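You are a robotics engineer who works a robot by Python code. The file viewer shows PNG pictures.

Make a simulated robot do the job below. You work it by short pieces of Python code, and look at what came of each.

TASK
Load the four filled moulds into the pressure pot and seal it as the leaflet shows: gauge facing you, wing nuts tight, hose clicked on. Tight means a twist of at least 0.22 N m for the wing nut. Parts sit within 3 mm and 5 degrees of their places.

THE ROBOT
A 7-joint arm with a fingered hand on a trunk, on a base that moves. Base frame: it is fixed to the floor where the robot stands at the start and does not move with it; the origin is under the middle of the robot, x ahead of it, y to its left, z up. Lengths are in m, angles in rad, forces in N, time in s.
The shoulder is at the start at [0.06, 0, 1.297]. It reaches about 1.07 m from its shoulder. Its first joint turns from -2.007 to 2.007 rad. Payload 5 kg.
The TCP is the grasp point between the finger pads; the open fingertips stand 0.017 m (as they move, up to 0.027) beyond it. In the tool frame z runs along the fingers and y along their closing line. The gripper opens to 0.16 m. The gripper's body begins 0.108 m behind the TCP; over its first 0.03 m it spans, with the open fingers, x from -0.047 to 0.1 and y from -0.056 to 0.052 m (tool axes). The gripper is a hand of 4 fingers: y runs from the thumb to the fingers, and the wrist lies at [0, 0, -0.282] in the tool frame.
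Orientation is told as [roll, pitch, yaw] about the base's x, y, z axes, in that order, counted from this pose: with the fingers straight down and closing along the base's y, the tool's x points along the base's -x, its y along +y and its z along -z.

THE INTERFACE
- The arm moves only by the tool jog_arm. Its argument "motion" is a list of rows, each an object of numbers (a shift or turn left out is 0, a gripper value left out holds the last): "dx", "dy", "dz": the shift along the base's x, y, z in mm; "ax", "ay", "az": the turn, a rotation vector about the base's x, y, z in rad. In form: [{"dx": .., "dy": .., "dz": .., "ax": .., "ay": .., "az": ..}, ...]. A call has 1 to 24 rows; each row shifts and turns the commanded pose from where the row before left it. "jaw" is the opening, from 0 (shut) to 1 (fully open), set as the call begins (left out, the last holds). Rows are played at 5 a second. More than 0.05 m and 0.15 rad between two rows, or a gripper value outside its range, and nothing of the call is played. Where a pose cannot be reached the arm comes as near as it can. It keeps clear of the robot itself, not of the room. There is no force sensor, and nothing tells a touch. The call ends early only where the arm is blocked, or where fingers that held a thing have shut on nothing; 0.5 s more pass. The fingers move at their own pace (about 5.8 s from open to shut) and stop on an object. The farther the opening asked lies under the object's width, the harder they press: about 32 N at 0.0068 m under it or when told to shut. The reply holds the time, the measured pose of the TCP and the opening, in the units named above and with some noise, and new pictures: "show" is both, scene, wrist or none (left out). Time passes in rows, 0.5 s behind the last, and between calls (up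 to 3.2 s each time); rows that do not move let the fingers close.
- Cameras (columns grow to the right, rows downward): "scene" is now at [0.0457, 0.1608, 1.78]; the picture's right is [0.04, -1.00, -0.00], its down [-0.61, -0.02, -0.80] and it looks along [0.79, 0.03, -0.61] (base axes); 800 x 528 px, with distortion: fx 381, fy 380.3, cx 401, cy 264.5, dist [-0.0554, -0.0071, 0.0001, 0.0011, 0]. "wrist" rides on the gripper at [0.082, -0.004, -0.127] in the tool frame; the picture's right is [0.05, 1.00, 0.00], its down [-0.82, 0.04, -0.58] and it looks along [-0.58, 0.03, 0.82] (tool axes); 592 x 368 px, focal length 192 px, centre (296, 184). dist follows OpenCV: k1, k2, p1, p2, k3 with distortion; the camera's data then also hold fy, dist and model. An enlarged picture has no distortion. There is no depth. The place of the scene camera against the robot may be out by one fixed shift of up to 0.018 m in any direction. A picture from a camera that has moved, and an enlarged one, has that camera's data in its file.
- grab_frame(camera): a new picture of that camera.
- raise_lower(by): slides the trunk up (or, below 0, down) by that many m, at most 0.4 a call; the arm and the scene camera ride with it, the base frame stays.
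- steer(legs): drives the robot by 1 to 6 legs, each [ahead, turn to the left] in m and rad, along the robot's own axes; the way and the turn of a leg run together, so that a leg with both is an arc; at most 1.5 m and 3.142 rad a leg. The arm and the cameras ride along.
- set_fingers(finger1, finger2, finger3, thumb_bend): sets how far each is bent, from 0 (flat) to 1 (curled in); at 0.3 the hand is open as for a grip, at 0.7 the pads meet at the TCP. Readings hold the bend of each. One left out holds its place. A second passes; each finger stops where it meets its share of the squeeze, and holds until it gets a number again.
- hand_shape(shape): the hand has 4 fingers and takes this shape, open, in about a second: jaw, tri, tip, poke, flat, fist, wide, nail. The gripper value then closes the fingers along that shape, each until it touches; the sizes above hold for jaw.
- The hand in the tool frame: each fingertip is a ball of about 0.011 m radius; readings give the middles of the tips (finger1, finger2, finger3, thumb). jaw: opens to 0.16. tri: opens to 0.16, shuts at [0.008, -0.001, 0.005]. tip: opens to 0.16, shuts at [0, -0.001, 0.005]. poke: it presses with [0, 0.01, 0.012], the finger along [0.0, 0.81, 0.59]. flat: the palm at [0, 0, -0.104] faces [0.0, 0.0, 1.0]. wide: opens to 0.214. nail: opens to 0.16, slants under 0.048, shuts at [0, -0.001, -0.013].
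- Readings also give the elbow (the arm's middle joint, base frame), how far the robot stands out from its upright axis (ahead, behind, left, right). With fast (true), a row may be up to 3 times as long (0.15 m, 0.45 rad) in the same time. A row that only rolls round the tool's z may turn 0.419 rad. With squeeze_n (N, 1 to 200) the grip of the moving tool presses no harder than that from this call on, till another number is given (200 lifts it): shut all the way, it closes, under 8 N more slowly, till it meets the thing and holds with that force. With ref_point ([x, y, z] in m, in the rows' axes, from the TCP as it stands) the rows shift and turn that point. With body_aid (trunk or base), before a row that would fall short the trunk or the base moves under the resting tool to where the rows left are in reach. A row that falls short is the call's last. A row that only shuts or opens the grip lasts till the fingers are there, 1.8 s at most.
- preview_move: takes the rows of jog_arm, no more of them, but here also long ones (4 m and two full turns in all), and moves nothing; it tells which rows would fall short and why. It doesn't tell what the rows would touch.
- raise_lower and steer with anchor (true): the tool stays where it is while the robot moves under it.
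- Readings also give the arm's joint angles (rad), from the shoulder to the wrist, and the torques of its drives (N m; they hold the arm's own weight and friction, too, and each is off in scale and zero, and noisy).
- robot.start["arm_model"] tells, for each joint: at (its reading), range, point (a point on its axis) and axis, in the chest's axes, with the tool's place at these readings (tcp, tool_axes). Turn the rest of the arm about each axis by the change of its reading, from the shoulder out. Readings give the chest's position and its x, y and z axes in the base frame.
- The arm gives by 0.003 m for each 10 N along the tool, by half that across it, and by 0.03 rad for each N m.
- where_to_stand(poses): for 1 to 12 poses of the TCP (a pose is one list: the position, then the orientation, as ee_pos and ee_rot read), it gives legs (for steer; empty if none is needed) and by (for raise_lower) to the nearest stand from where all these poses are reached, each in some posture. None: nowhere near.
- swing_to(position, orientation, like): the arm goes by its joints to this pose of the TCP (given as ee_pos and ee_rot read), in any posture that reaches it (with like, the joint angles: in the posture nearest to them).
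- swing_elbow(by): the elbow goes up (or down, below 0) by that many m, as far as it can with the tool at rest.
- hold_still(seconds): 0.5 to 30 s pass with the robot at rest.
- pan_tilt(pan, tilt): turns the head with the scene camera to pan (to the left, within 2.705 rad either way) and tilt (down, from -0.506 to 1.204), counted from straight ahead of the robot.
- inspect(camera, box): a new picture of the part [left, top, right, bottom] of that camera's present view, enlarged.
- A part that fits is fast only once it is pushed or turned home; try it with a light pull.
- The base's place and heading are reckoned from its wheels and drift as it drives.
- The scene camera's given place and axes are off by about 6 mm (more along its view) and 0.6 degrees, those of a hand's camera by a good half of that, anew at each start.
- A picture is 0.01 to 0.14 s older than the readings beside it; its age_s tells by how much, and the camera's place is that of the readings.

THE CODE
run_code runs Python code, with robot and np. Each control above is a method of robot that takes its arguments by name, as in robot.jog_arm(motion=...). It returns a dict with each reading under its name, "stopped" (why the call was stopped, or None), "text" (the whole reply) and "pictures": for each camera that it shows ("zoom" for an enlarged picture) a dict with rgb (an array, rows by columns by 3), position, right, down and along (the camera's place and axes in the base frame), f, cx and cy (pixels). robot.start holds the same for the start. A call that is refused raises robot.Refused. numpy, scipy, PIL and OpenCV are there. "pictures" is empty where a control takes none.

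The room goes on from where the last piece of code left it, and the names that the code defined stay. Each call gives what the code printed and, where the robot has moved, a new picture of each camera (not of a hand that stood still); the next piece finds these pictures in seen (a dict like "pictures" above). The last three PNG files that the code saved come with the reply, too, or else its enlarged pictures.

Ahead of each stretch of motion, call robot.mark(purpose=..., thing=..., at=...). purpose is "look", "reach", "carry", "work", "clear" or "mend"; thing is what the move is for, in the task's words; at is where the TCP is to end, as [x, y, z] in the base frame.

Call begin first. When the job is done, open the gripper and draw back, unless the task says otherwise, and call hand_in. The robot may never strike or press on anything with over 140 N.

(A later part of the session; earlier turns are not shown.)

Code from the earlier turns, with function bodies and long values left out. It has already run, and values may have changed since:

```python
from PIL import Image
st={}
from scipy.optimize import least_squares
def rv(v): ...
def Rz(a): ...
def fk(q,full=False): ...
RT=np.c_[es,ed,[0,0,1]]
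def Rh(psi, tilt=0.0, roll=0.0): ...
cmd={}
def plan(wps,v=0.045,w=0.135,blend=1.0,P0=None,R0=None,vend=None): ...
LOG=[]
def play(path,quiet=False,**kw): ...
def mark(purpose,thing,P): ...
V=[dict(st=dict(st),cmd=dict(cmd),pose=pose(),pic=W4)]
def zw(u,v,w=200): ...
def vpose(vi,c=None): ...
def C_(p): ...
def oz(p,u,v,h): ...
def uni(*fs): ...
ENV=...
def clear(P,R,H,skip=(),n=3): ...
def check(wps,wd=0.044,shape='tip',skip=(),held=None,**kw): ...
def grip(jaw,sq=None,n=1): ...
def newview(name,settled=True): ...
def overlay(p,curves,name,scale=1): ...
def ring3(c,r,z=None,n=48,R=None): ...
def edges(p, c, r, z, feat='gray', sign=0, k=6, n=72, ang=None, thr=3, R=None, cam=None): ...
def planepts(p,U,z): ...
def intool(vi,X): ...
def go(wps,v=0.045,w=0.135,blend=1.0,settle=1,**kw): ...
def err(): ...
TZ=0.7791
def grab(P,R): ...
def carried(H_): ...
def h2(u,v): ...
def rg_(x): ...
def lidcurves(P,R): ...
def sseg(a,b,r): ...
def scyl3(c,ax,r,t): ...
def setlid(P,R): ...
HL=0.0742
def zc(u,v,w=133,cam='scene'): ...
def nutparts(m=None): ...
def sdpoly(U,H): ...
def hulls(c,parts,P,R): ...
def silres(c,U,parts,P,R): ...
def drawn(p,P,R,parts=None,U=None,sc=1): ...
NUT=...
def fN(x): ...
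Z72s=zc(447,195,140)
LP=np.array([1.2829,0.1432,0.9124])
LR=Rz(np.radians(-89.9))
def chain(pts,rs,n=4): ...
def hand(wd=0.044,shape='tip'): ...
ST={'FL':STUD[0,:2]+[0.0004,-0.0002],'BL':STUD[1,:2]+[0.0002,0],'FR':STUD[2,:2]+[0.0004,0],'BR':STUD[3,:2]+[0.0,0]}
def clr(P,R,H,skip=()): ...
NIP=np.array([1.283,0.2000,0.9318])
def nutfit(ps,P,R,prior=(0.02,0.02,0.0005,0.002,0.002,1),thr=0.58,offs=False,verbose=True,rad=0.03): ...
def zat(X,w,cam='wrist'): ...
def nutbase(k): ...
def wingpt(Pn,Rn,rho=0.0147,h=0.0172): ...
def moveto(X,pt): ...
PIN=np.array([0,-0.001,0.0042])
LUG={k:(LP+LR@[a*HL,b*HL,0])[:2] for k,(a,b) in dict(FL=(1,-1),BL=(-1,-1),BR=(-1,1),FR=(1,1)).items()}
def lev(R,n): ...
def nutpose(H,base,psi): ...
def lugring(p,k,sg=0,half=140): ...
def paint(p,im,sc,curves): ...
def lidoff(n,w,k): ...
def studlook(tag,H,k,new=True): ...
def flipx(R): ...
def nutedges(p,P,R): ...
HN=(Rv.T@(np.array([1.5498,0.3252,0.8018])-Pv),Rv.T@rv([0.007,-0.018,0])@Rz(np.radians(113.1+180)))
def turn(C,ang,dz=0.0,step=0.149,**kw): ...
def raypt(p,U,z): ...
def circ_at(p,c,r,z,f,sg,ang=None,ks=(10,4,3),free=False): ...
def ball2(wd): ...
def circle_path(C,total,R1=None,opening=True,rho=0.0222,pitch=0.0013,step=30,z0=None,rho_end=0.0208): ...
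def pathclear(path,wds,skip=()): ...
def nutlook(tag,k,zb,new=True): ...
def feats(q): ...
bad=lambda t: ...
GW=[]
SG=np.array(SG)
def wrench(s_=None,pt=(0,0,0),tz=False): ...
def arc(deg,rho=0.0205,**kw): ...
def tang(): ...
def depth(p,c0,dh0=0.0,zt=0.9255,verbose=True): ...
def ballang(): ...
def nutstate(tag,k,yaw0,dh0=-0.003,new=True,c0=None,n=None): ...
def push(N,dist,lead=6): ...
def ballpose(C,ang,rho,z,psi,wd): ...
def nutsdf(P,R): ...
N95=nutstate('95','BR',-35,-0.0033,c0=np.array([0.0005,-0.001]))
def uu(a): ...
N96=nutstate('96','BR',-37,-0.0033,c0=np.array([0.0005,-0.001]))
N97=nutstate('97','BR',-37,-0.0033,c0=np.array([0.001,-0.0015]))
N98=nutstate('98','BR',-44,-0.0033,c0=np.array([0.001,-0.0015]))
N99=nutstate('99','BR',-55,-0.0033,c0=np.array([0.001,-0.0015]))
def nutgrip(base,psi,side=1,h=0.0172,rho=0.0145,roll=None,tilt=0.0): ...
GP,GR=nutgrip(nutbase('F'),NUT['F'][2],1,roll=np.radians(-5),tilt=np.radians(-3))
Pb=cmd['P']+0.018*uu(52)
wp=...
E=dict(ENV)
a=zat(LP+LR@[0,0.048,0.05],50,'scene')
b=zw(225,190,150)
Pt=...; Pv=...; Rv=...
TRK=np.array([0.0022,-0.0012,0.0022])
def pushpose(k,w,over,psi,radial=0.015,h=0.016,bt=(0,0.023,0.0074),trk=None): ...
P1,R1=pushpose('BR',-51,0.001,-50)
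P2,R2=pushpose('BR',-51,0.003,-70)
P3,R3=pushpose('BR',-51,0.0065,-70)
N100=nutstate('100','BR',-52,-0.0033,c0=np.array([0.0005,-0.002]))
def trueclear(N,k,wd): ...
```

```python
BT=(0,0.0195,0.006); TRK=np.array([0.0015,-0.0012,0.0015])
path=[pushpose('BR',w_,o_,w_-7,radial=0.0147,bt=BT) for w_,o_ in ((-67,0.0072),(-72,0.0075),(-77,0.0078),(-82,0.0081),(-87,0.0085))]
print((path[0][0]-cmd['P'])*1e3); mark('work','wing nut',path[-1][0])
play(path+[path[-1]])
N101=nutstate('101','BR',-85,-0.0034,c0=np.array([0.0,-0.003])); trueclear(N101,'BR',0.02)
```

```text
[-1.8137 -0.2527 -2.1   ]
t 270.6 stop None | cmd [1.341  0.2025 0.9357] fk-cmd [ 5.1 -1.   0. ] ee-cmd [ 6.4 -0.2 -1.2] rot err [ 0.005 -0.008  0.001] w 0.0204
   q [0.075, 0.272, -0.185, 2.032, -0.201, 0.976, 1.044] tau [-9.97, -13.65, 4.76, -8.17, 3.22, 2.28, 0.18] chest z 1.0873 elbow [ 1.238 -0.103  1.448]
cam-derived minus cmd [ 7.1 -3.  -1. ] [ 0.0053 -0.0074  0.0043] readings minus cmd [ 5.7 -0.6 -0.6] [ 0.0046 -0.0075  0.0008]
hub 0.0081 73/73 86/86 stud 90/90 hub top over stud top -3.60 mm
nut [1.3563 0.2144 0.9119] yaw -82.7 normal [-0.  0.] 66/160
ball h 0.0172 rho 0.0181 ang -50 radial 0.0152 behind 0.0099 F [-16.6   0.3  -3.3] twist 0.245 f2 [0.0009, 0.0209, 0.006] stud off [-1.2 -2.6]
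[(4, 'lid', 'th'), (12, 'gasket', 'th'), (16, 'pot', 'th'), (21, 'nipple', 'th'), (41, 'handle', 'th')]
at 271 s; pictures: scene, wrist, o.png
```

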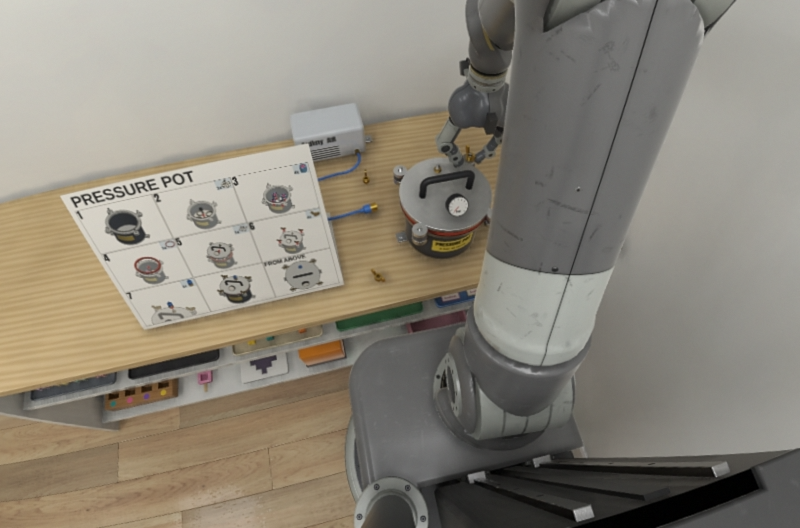

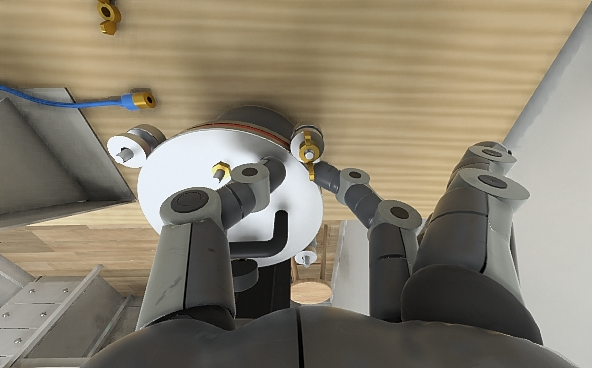

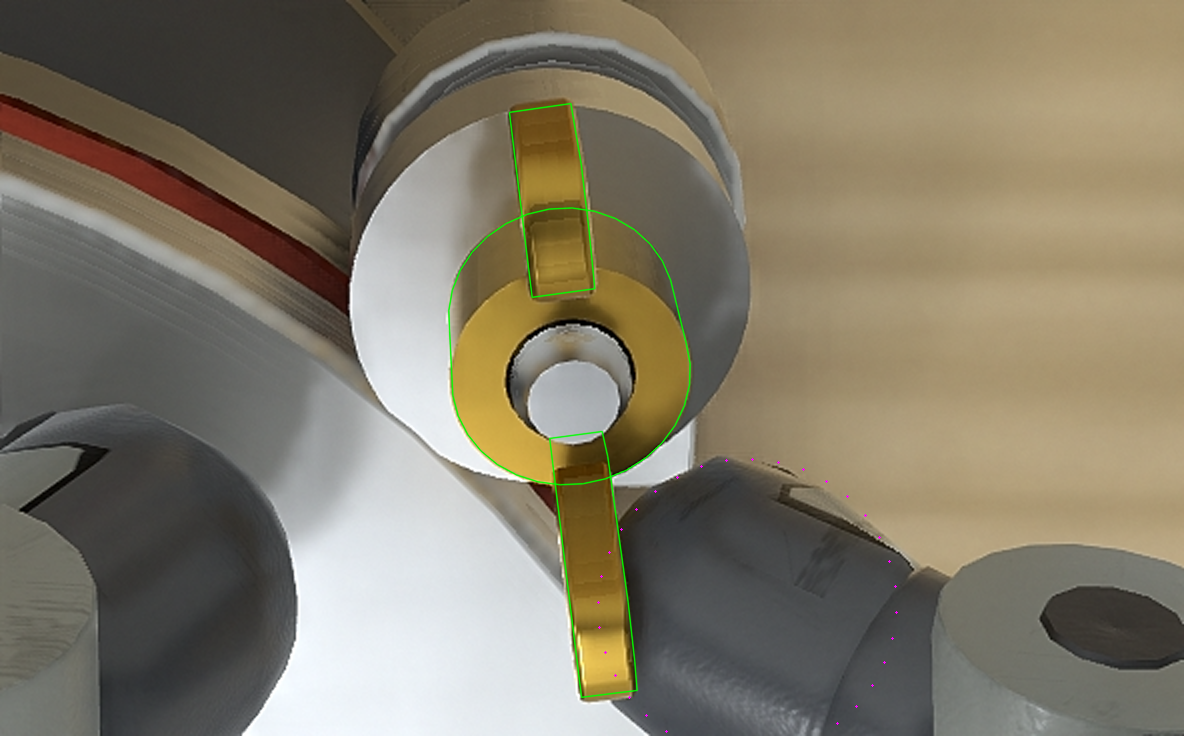

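```python
SS=[l[1] for l in LOG]
L_=[s_ for s_ in SS if 252<s_['clock']]
rows_=[]
for s_ in L_:
    q=np.array(s_['joint angles']); r_=np.array(s_['joint torques'])-[f@w for f,w in zip(feats(q),GW)]
    p,R,PT_,AX_=fk(q,True); x=p+R@(np.array(s_['fingertips'][1])-[0,0.007,0]); J=np.cross(AX_,x-PT_); rows_.append((J,r_))
def fg(g):
    o=[(g-1)/0.06]
    for J,r_ in rows_:
        A_=J*g[:,None]/SG[:,None]; F=np.linalg.lstsq(A_,r_/SG,rcond=None)[0]; o.append(A_@F-r_/SG)
    return np.concatenate(o)
g=least_squares(fg,np.ones(7)).x; print('gains',g.round(3))
for s_,(J,r_) in zip(L_,rows_):
    A_=J*g[:,None]/SG[:,None]; F=np.linalg.lstsq(A_,r_/SG,rcond=None)[0]; M=RT.T@np.array(s_['chest axes']).T
    print('%.1f'%s_['clock'],(M@F).round(1),'%.1f'%np.linalg.norm(F[:2]),'res',r_.round(2),'misfit',(r_-J@F*g).round(2))
Z101s=zc(447,195,140); a=zw(260,150,200)
overlay(Z101s,lidcurves(LP,LR)[:1],'o.png',2); Image.fromarray(a['rgb']).resize((1184,736),Image.BICUBIC).save('o2.png')
```

```text
gains [1.032 1.023 0.976 0.996 0.974 0.996 0.999]
252.4 [-2.9  4.5  0.1] 5.3 res [-1.95 -0.7   2.07 -2.09  0.86 -0.51 -0.01] misfit [-0.03  0.07  0.22 -0.1  -0.04  0.    0.01]
253.3 [-2.7  9.  -1.2] 9.4 res [-2.14 -0.93  2.55 -3.91  1.13 -1.49 -0.17] misfit [ 0.25 -0.01  0.24 -0.03 -0.02  0.01 -0.08]
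254.3 [-0.  13.4 -0.1] 13.4 res [-1.14 -2.46  2.38 -6.34  0.72 -2.82 -0.3 ] misfit [ 0.5  -0.36  0.96  0.31 -0.1  -0.01 -0.1 ]
255.6 [ 4.5 -4.4 -2.5] 6.3 res [ 1.79  2.04 -1.75  2.41 -1.42  0.26  0.13] misfit [-0.93  0.07  0.75 -0.23 -0.2  -0.01  0.14]
259.8 [0.1 0.5 1.2] 0.5 res [-0.34 -0.88 -0.19 -0.29  0.04 -0.15  0.04] misfit [-0.3  -0.23 -0.22  0.33  0.02 -0.03  0.05]
261.5 [-2.3 -3.4 -1.7] 4.1 res [-0.45  1.55  0.58  2.47  0.21  1.06 -0.05] misfit [ 0.06  0.09  0.04 -0.13 -0.01  0.01 -0.06]
263.2 [ -6.1 -10.3  -0.8] 11.9 res [-1.01  2.32  1.35  6.22  0.49  3.02  0.03] misfit [ 0.15  0.07  0.14 -0.11 -0.02  0.01 -0.01]
264.7 [ -9.3 -15.7   0.1] 18.3 res [-2.11  2.71  2.38  9.33  0.62  4.57 -0.14] misfit [-0.31 -0.07  0.52  0.11 -0.14  0.   -0.19]
266.2 [-14.3 -21.9   1.5] 26.2 res [-3.26  3.21  3.33 12.79  1.27  6.53 -0.16] misfit [-0.15 -0.1   0.15  0.14 -0.06  0.   -0.22]
268.9 [-16.1  -5.9   3.9] 17.2 res [-6.78 -0.73  6.37  4.32  2.72  3.41  0.05] misfit [-0.29 -0.23 -0.08  0.32 -0.   -0.03  0.05]
270.6 [-17.    0.4  -3.3] 17.0 res [-8.18  1.99  7.64  2.99  3.41  2.31  0.04] misfit [-0.36  0.17 -0.27 -0.2   0.02  0.01  0.05]
at 271 s; pictures: o.png, o2.png
```

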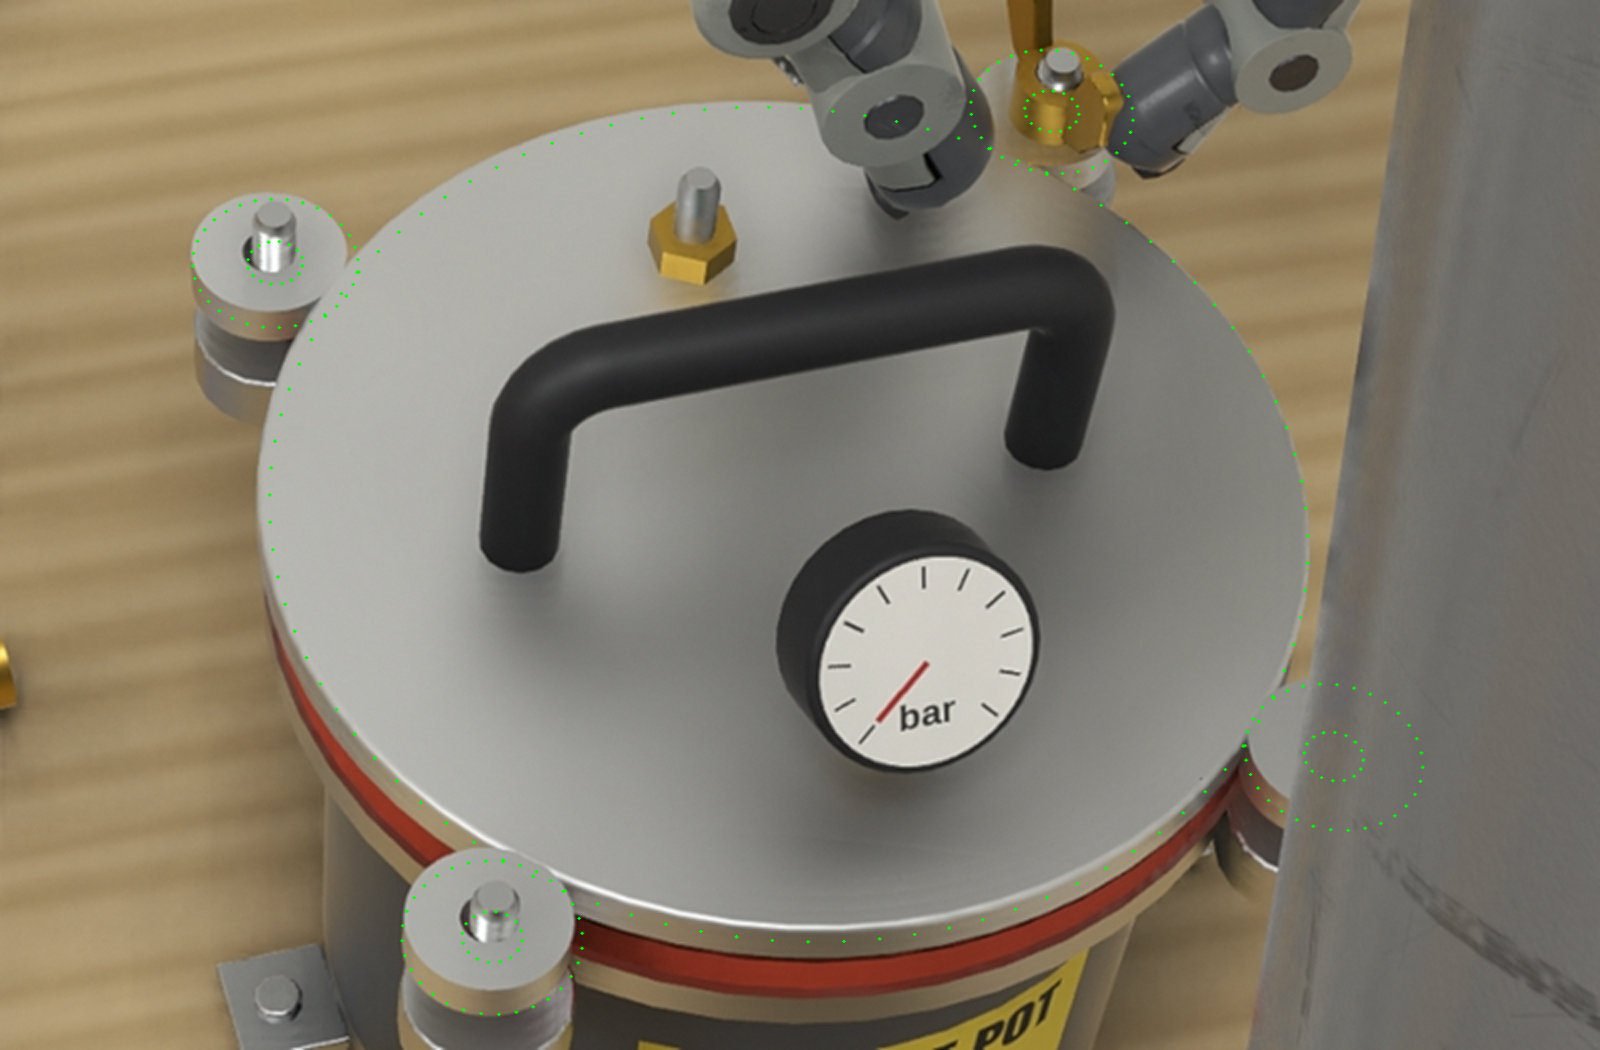

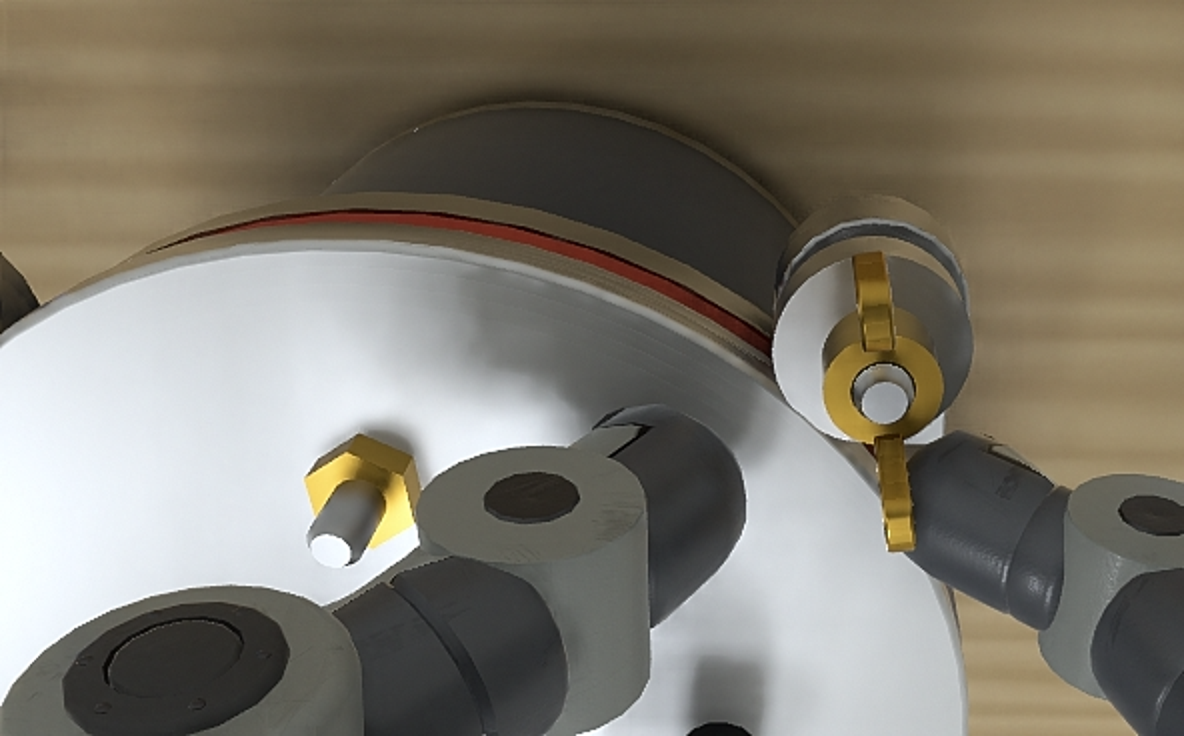

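```python
Pb,Rb=pushpose('BR',-83,-0.006,-90,bt=BT)
wp=[(Pb,Rb,0.007),(Pb+[0,0,0.035],Rb,0.02),((1.32,0.19,1.02),Rh(np.radians(-60),0,0)),((1.15,0.08,1.01),Rh(np.radians(95),0,-0.05)),(GP+[0,0,0.15],GR,0.03),(GP+[0.0015,0,0.025],GR,0.03)]
E=dict(ENV); ENV.pop('nutBR'); ENV.pop('stBR'); check(wp,wd=0.02,shape='tip',w=0.148); ENV.update(E)
path=plan(wp,w=0.148)
mark('reach','wing nut',GP)
play(path+[path[-1]],jaw=0.11,squeeze_n=10)
def tablelook(tag,P,R):
    newview(tag); n=zat(P+[0,0,0.012],130)
    P,R=nutfit([n],P,R); print(st['fingertips'][1::2],'err',(err()*1e3).round(1),'wing point in tool',intool(len(V)-1,wingpt(P,R)).round(4))
    Image.fromarray(drawn(n,P,R,sc=2)).save('o.png'); return P,R,n
Pn,Rn,Z102n=tablelook('102',nutbase('F'),Rz(NUT['F'][2]))
```

```text
36 rows; clearance [(6, 'lid', 'th', 0), (6, 'nutF', 'th', 35), (14, 'gasket', 'th', 1), (18, 'nipple', 'th', 0), (18, 'pot', 'th', 0), (26, 'stFL', 'palm', 35)]
   q end [-0.44  0.29 -0.14  2.43  0.06  0.6  -2.24  0.  ] min [-0.45 -0.15 -0.18  1.98 -0.31  0.6  -2.24  0.  ] max [ 0.1   0.29 -0.14  2.43  0.06  1.21  1.03  0.  ]
36 rows: every row is in reach
t 278.7 stop None | cmd [1.1125 0.0662 0.8256] fk-cmd [-1.1  0.2 -1. ] ee-cmd [-1.5 -1.3  0.1] rot err [-0.     0.001  0.003] w 0.0167
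   q [-0.236, 0.29, 0.08, 2.428, -0.056, 0.583, -2.122] tau [-1.3, -12.51, -1.18, -7.12, -0.01, 0.17, 0.1] chest z 1.087 elbow [ 1.183 -0.096  1.45 ]
cam-derived minus cmd [-1.8 -1.3 -1.2] [0.     0.0018 0.008 ] readings minus cmd [-1.3 -0.5 -0.4] [-0.0004  0.0008  0.0031]
nut [1.1193 0.0541 0.7785] yaw 123.9 normal [0.001 0.   ] 77/160
[[-0.0006, 0.0195, 0.0062], [0.0005, -0.023, 0.0039]] err [-1.4 -0.8 -0.7] wing point in tool [-0.0022 -0.0031  0.029 ]
at 279 s; pictures: scene, wrist, o.png
```

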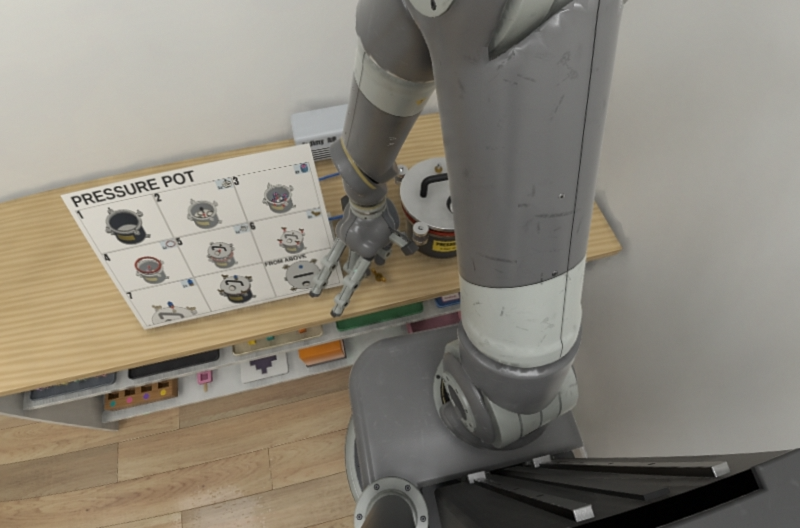

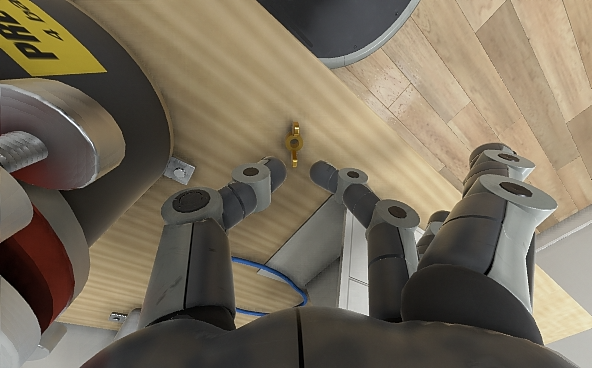

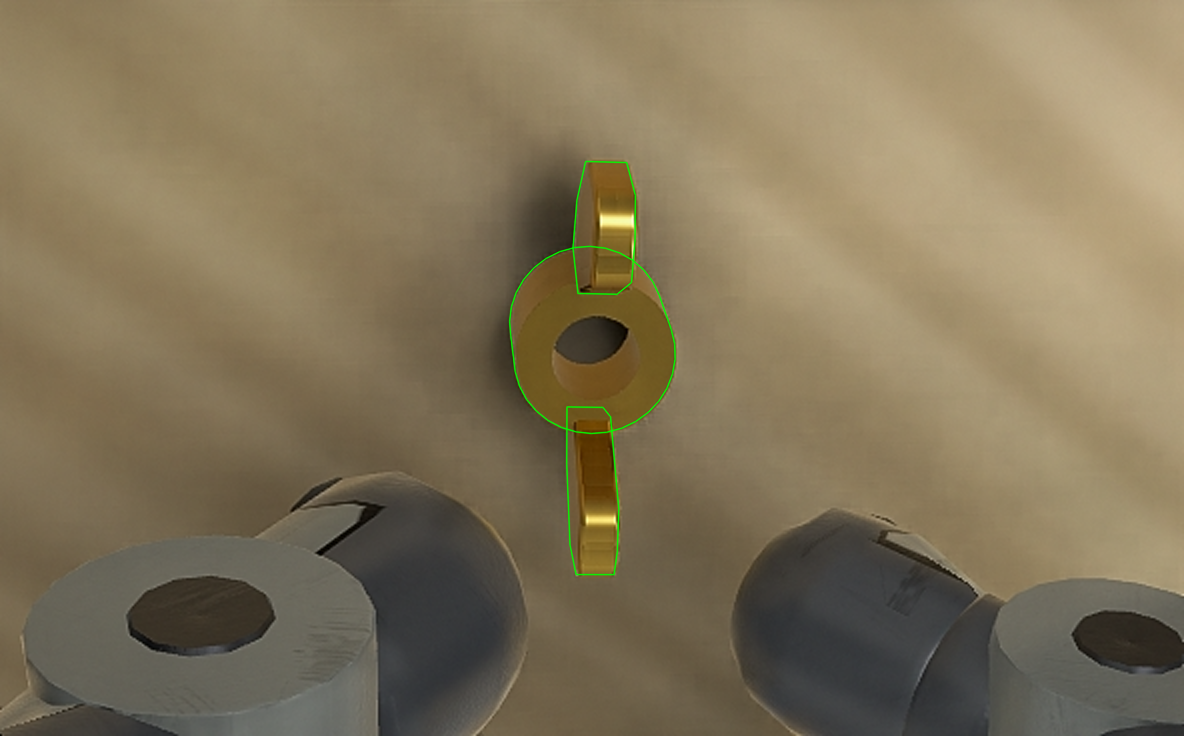

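```python
def pickup(tag,Pn,Rn):
    go([(moveto(wingpt(Pn,Rn,rho=0.0143,h=0.0178),PIN),None,0.012)])
    Pn,Rn,n=tablelook(tag,Pn,Rn); e=intool(len(V)-1,wingpt(Pn,Rn,rho=0.0143,h=0.0175))-PIN
    assert abs(e[0])<0.0017 and abs(e[1])<0.003 and abs(e[2])<0.0017, e
    grip(0,10); newview(tag+'g'); n=zw(296,150,130)
    Pn,Rn=nutfit([n],Pn,Rn,prior=(0.02,0.02,0.0005,0.05,0.05,1),thr=0.55); Rn=flipx(Rn)
    Image.fromarray(drawn(n,Pn,Rn,sc=2)).save('o.png'); return Pn,Rn,grab(Pn,Rn),n
Pn,Rn,HN2,Z103n=pickup('103',Pn,Rn); print(HN,HN2)
```

```text
t 279.9 stop None | cmd [1.1121 0.0666 0.8012] fk-cmd [-1.4 -0.3 -0.4] ee-cmd [-1.5 -0.5  0.3] rot err [0.005 0.001 0.003] w 0.0167
   q [-0.236, 0.356, 0.084, 2.433, -0.037, 0.494, -2.096] tau [-2.33, -10.73, -1.38, -4.41, -0.04, 0.5, 0.1] chest z 1.0871 elbow [ 1.18  -0.072  1.435]
cam-derived minus cmd [-2.  -1.3 -0.3] [ 0.0044 -0.0009  0.0051] readings minus cmd [-1.5 -0.4 -0.1] [0.0046 0.0009 0.0032]
nut [1.1193 0.0555 0.7777] yaw 123.8 normal [0.001 0.001] 85/160
[[-0.0006, 0.0195, 0.0062], [0.0006, -0.0212, 0.0036]] err [-1.6 -0.7 -0.2] wing point in tool [-0.0014 -0.0021  0.0059]
t 281.4 w 0.0009 None tips [[0.03, 0.1149, -0.0061], [0.0001, 0.009, 0.0062], [-0.03, 0.1135, -0.0058], [-0.0007, -0.0127, 0.004]] [0.11, 0.71, 0.11, 0.69]
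cam-derived minus cmd [-2.6 -1.9 -1.3] [0.0038 0.0024 0.0045] readings minus cmd [-1.3 -1.9 -1.6] [ 0.0013 -0.0011  0.0043]
nut [1.1174 0.0544 0.7776] yaw 123.1 normal [ 0.02  -0.014] 69/160
(array([ 0.0138, -0.0026,  0.021 ]), array([[ 0.9998,  0.0187, -0.0025],
       [ 0.0189, -0.9937,  0.1107],
       [-0.0004, -0.1107, -0.9938]])) (array([ 0.0113, -0.0021,  0.0226]), array([[ 0.9972,  0.0138,  0.0735],
       [ 0.0081, -0.997 ,  0.0771],
       [ 0.0743, -0.0763, -0.9943]]))
at 281 s; pictures: scene, wrist, o.png
```

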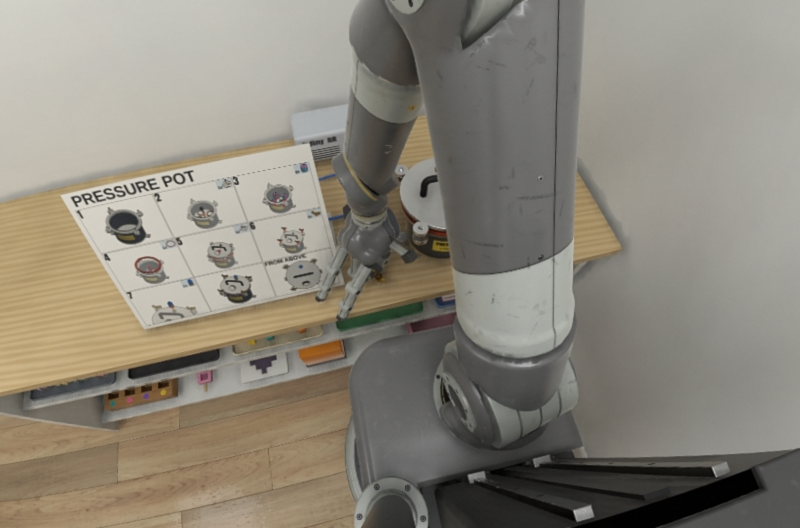

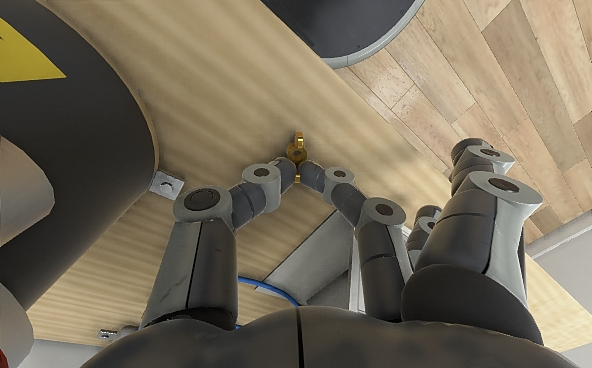

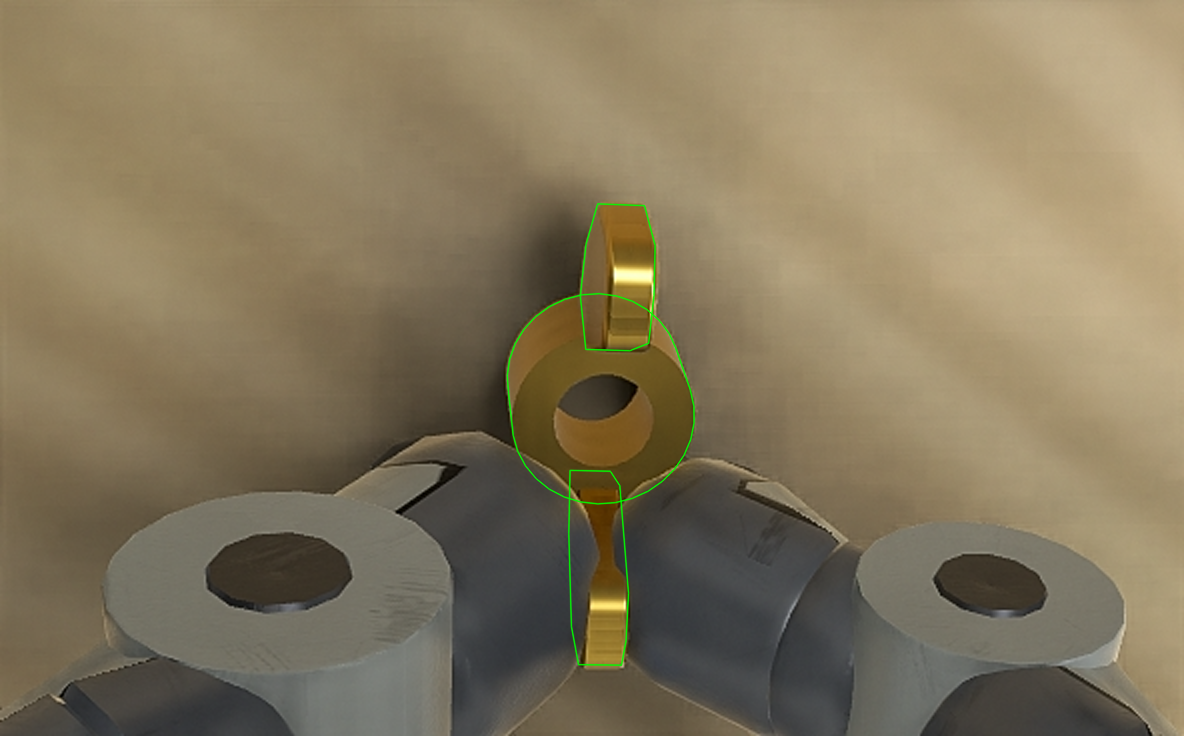

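```python
Pv,Rv=vpose(len(V)-1); o=C_(Z103n)['position']; top=Pn+0.0102*Rn[:,2]; top=o+(top-o)*(1-0.001/np.linalg.norm(top-o))
Rf=rv([0.005,0.007,0])@Rz(np.radians(123.1+180)); HN2=grab(top-0.0102*Rf[:,2],Rf); print(HN2[0])
# lid tilt from the scene picture, registered on the studs
fl0=oz(Z72s,*h2(504,891),0.9255-TZ); fl1=oz(Z101s,*h2(495,896),0.9255-TZ); sh=fl1-fl0; print('scene shift',sh)
for z_ in (0.9124,0.915,0.917): print(z_,oz(Z101s,*h2(489,919),z_-TZ)-sh-oz(Z72s,*h2(495,931),0.9124-TZ))
TL=0.0043/0.196; piv=LP+0.0912*uu(45); LR_t=rv(TL*uu(135))@LR; LP_t=piv+rv(TL*uu(135))@(LP-piv); print(LP_t,LP_t+LR_t@[HL,-HL,0]); setlid(LP_t,LR_t)
def setnip(): ENV['nipple']=uni(sseg(NIP-[0,0,0.019],NIP-[0,0,0.003],0.004),scyl3(NIP-[0,0,0.016],[0,0,1],0.009,0.003))
setnip(); ENV.pop('nutF',None)
P1,R1=nutpose(HN2,np.r_[ST['FL'],0.9255+0.007],np.radians(62))
wp=[(cmd['P']+[0,0,0.016],None,0.008),(cmd['P']+[-0.002,0,0.10],None,0.03),((1.135,0.068,0.975),Rh(np.radians(112),0,-0.05),0.035),(P1+[-0.012,-0.002,0.018],nutpose(HN2,P1,np.radians(68))[1],0.03),(P1+[0.001,0,0.0],R1,0.012)]
check(wp,wd=0.003,shape='droop')
pathclear([nutpose(HN2,np.r_[ST['FL'],0.9175],np.radians(a)) for a in (62,55,45,35,25)],[0.003]*5,skip=('stFL',))
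for a in (62,45,30,25): print(a,clear(*nutpose(HN2,np.r_[ST['FL'],0.9175],np.radians(a)),hand(0.003,'droop'),n=5))
```

```text
[ 0.0119 -0.0022  0.0218]
scene shift [-0.0015  0.      0.    ]
0.9124 [0.0013 0.0031 0.    ]
0.915 [0.0008 0.0015 0.0026]
0.917 [0.0004 0.0003 0.0046]
[1.2829 0.1432 0.9144] [1.2089 0.0689 0.9167]
17 rows; clearance [(6, 'table', 'th', 0), (11, 'lid', 'palm', 0), (14, 'stFL', 'th', 16), (15, 'leaflet', 'f3', 0), (16, 'gauge', 'th', 16), (25, 'pot', 'th', 3)]
   q end [ 0.11 -0.07  0.06  2.4  -0.12  0.98 -1.53  0.  ] min [-0.23 -0.12  0.06  2.38 -0.2   0.51 -2.16  0.  ] max [ 0.11  0.35  0.08  2.43 -0.04  1.05 -1.53  0.  ]
17 rows: every row is in reach
5 rows [(4, 'lid', 'th', 0), (11, 'gauge', 'th', 0), (16, 'gasket', 'th', 0), (20, 'pot', 'th', 0), (25, 'handle', 'f3', 4), (26, 'stBL', 'f3', 4)]
62 [(3, 'stFL', 'th'), (4, 'lid', 'th'), (11, 'gauge', 'th'), (16, 'gasket', 'th'), (20, 'pot', 'th')]
45 [(3, 'stFL', 'th'), (4, 'lid', 'th'), (16, 'gasket', 'th'), (17, 'gauge', 'th'), (21, 'pot', 'th')]
30 [(3, 'stFL', 'th'), (5, 'lid', 'th'), (16, 'gasket', 'th'), (19, 'handle', 'f3'), (23, 'pot', 'f2')]
25 [(3, 'stFL', 'th'), (4, 'lid', 'th'), (13, 'handle', 'f3'), (17, 'gasket', 'th'), (23, 'pot', 'f2')]
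at 281 s; pictures: scene, wrist
```

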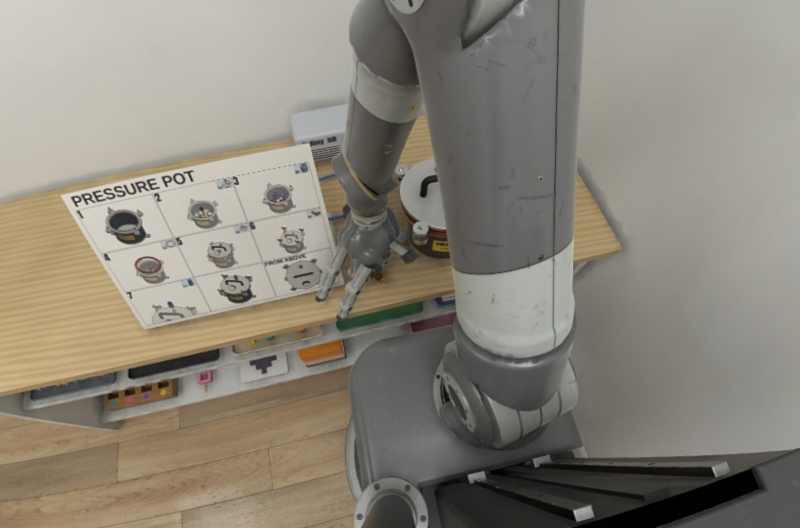

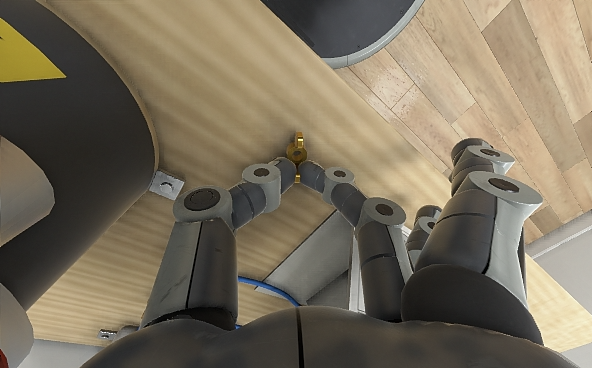

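```python
P1,R1=nutpose(HN2,np.r_[ST['FL'],0.9255+0.0075],np.radians(68))
wp[-2:]=[(P1+[-0.012,-0.002,0.018],nutpose(HN2,P1,np.radians(73))[1],0.03),(P1+[0.001,0,0.0],R1,0.012)]
mark('carry','wing nut',P1-[0,0,0.012])
go(wp)
def lugfit(n,k,z):
    best=None
    for dx in (-0.003,-0.0015,0,0.0015,0.003):
        for dy in (-0.003,-0.0015,0,0.0015,0.003):
            try: x,q=circ_at(n,LUG[k]+[dx,dy],0.0141,z,'gray',0,ks=(7,3,2))
            except Exception: continue
            sc=int(q.split('/')[0])
            if np.linalg.norm(x[:2]-LUG[k])<0.005:
                U=edges(n,x[:2],0.0141,z,'gray',0,k=2,n=90,thr=1.5); sc=(abs(np.linalg.norm(planepts(n,U,z)[:,:2]-x[:2],axis=1)-0.0141)<0.00012).sum() if len(U) else 0
                if best is None or sc>best[0]: best=(sc,x)
    x,q=circ_at(n,best[1],0.0141,z,'gray',0,ks=(2,),free=True); print('lug',best[0],q,'r',x[2].round(5)); return np.r_[best[1][:2]-LUG[k],0]
def studlook(tag,H,k,zl=0.9124,new=True,dzc=0.0012):
    if new: newview(tag)
    n=zw(296,148,100); s=zat(np.r_[ST[k],0.93],50,'scene')
    P,R=carried(H); off=lugfit(n,k,zl+dzc)+[0,0,dzc]
    print('carried',P.round(4),R[:2,2].round(3),'off',(off*1e3).round(1),'=> nut-stud',((P-off-np.r_[ST[k],0.9255])*1e3).round(1),'F',wrench()[0].round(1))
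    cv=lambda o:((ring3(ST[k],0.0031,0.9255,n=24)+o,(255,0,255)),(ring3(LUG[k],0.0141,zl,n=60)+o,(0,255,255)))
    Image.fromarray(paint(n,drawn(n,P,R,sc=2),2,cv(off))).save('o.png'); Image.fromarray(paint(s,drawn(s,P-off,R,sc=1),1,cv(0))).save('o2.png')
    return P-off,R,n,s
Pn,Rn,Z104n,Z104s=studlook('104',HN2,'FL',0.917)
```

```text
t 285.3 stop None | cmd [1.2153 0.0807 0.9541] fk-cmd [-0.4 -1.9 -0.5] ee-cmd [-0.9 -0.2 -0.4] rot err [ 0.006 -0.     0.005] w 0.0
   q [-0.016, -0.065, -0.054, 2.395, -0.136, 0.983, -1.616] tau [-1.64, -8.06, -1.82, -10.76, -0.02, 0.13, 0.17] chest z 1.087 elbow [ 1.22  -0.227  1.476]
cam-derived minus cmd [-1.4 -0.8 -0.5] [ 0.0058 -0.0004  0.0074] readings minus cmd [-0.7 -1.  -0.5] [ 0.0059 -0.0004  0.0049]
lug 34 55/55 r 0.0141
carried [1.2098 0.0675 0.9324] [-0.    -0.006] off [-0.7  0.   1.2] => nut-stud [ 0.9 -0.9  5.7] F [ 0.1 -0.2 -0.1]
at 285 s; pictures: scene, wrist, o.png, o2.png
```

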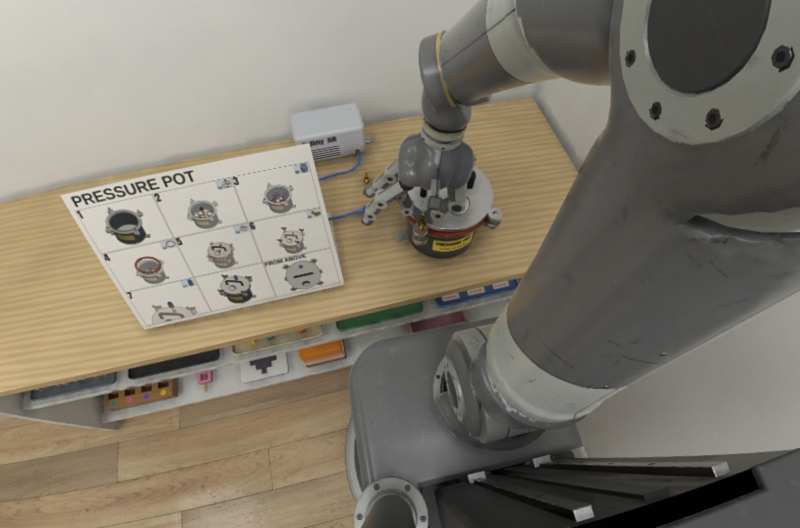

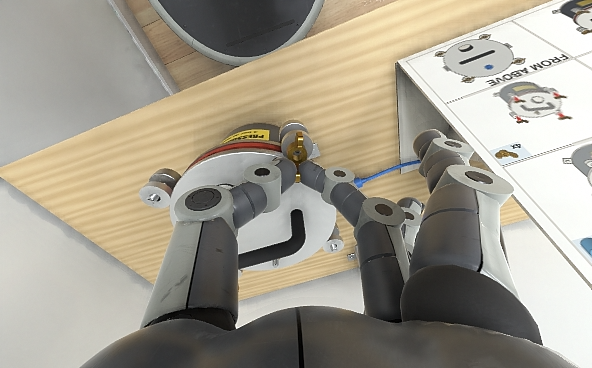

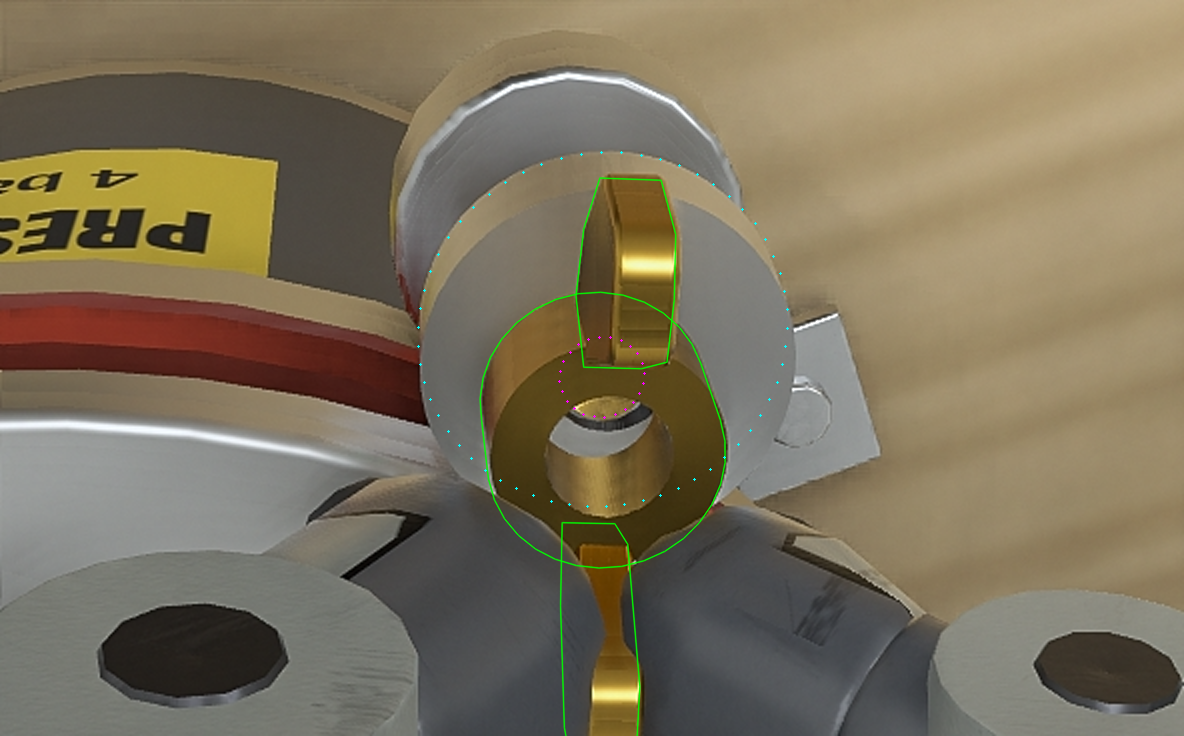

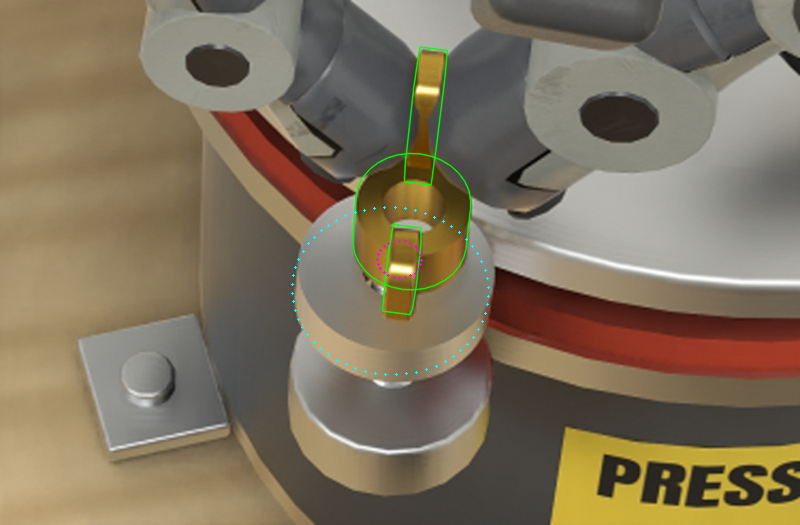

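```python
d_=np.r_[ST['FL']-Pn[:2],0]
go([(cmd['P']+d_+[0,0,-0.003],None,0.003),(cmd['P']+d_+[0,0,-0.009],None,0.002)],settle=0)
Pn,Rn,Z105n,Z105s=studlook('105',HN2,'FL',0.922)
```

```text
t 286.8 stop None | cmd [1.2143 0.0816 0.9451] fk-cmd [-1.3 -1.3 -0.5] ee-cmd [-1.8 -1.8 -0.9] rot err [0.005 0.    0.007] w 0.0
   q [-0.019, -0.044, -0.052, 2.402, -0.12, 0.949, -1.611] tau [-1.44, -8.07, -1.59, -10.99, 0.1, 0.13, 0.1] chest z 1.0869 elbow [ 1.218 -0.219  1.477]
cam-derived minus cmd [-0.6  0.9 -0.4] [0.0063 0.0003 0.008 ] readings minus cmd [-1.5 -1.6 -0.7] [0.0049 0.0004 0.0071]
lug 46 62/62 r 0.0141
carried [1.2086 0.0686 0.9233] [ 0.    -0.005] off [0.9 1.1 1.2] => nut-stud [-1.9 -0.9 -3.4] F [-0.4  0.1 -0.2]
at 290 s; pictures: scene, wrist, o.png, o2.png
```

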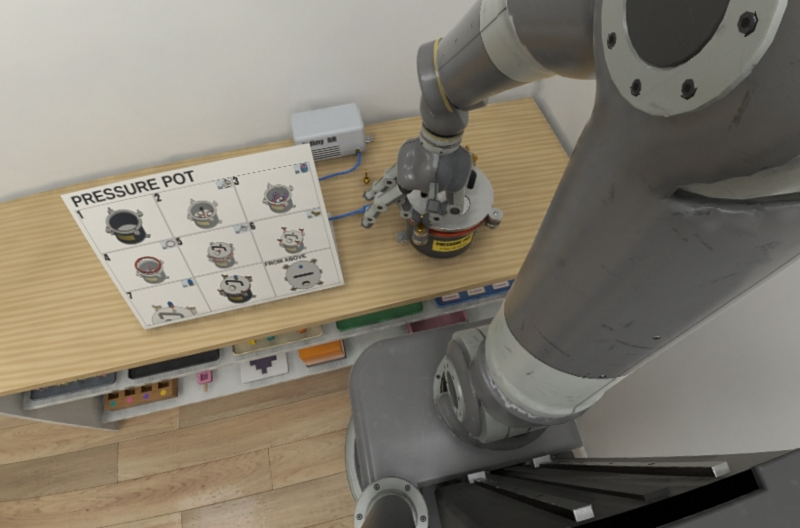

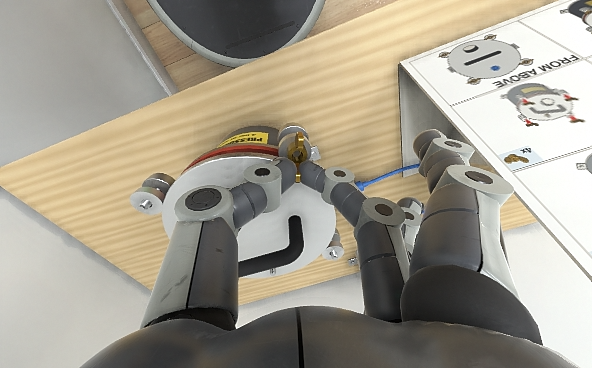

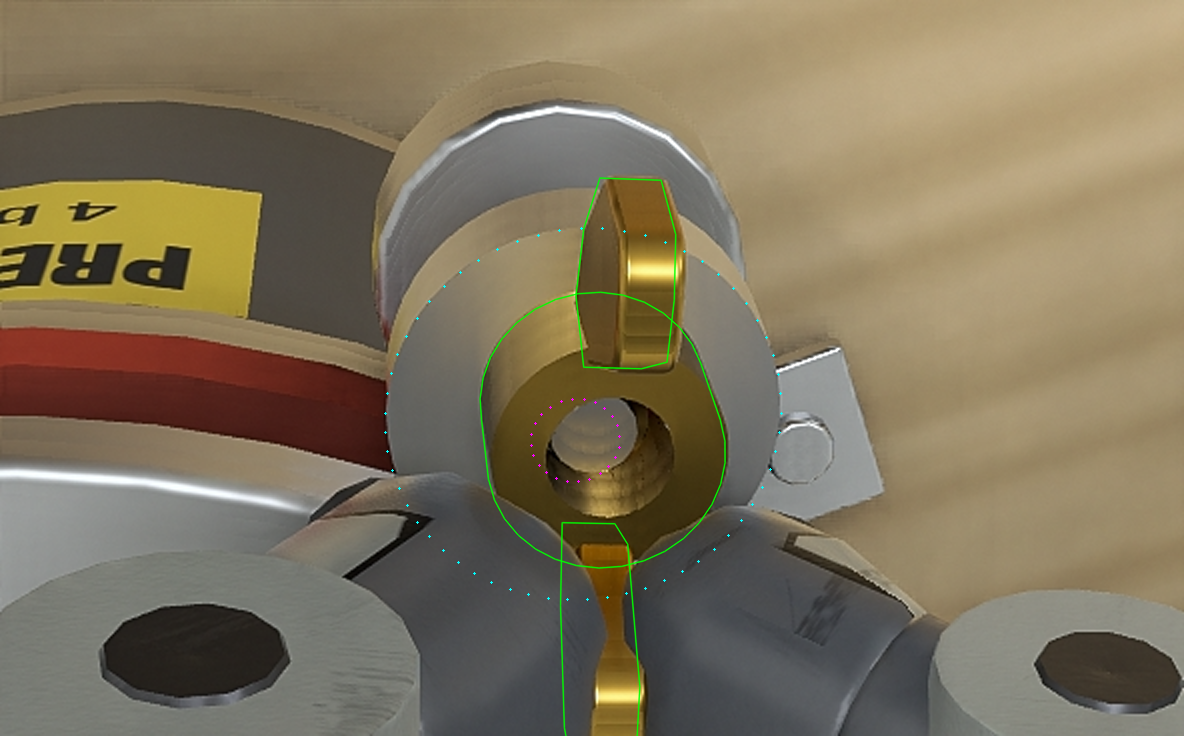

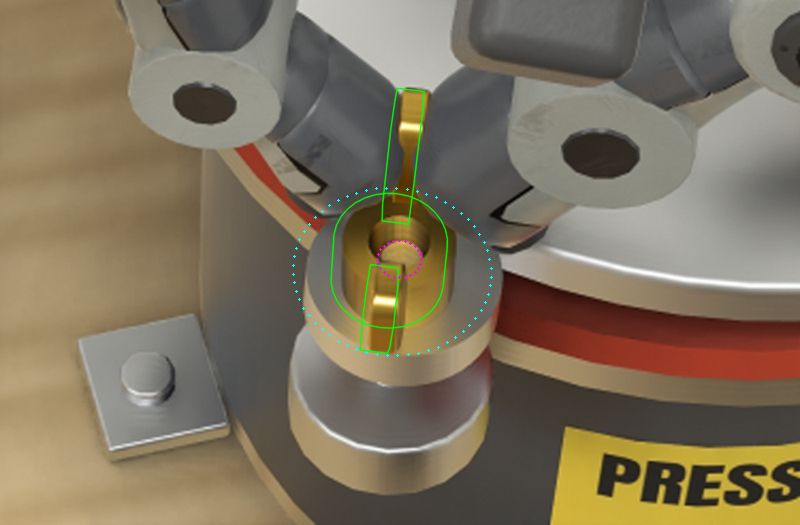

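```python
go([(cmd['P']+[0.0004,0,-0.0057],None,0.0015)],settle=1)
def heldlook(tag,k,H):
    newview(tag); n=zw(296,148,100); P,R=carried(H)
    N=nutstate(tag,k,np.degrees(np.arctan2(R[1,0],R[0,0])),0.002,n=n,c0=P[:2]-ST[k]); return N
N106=heldlook('106','FL',HN2); Z106s=zat(np.r_[ST['FL'],0.93],50,'scene'); Image.fromarray(Z106s['rgb']).save('o2.png')
```

```text
t 293.5 stop None | cmd [1.2147 0.0816 0.9394] fk-cmd [-0.3 -0.9  0.6] ee-cmd [-0.7 -2.6  0.2] rot err [-0.001  0.001  0.005] w 0.0
   q [-0.017, -0.028, -0.054, 2.4, -0.117, 0.942, -1.613] tau [-2.57, -6.64, -1.52, -9.26, 0.25, 0.06, 0.1] chest z 1.087 elbow [ 1.215 -0.215  1.475]
cam-derived minus cmd [-0.2 -0.5  0.8] [-0.0019  0.0006  0.0079] readings minus cmd [-0.5 -1.7  0.4] [-0.001   0.0007  0.005 ]
hub 0.0081 90/90 60/60 stud 90/90 hub top over stud top 2.00 mm
nut [1.2097 0.0687 0.9173] yaw -112.6 normal [ 0. -0.] 27/160
ball h 0.0172 rho 0.0153 ang 106 radial 0.0119 behind 0.0096 F [-1.8  0.6 -6. ] twist -0.023 f2 [0.0001, 0.009, 0.0062] stud off [0.1 0.3]
at 297 s; pictures: scene, wrist, o.png, o2.png
```

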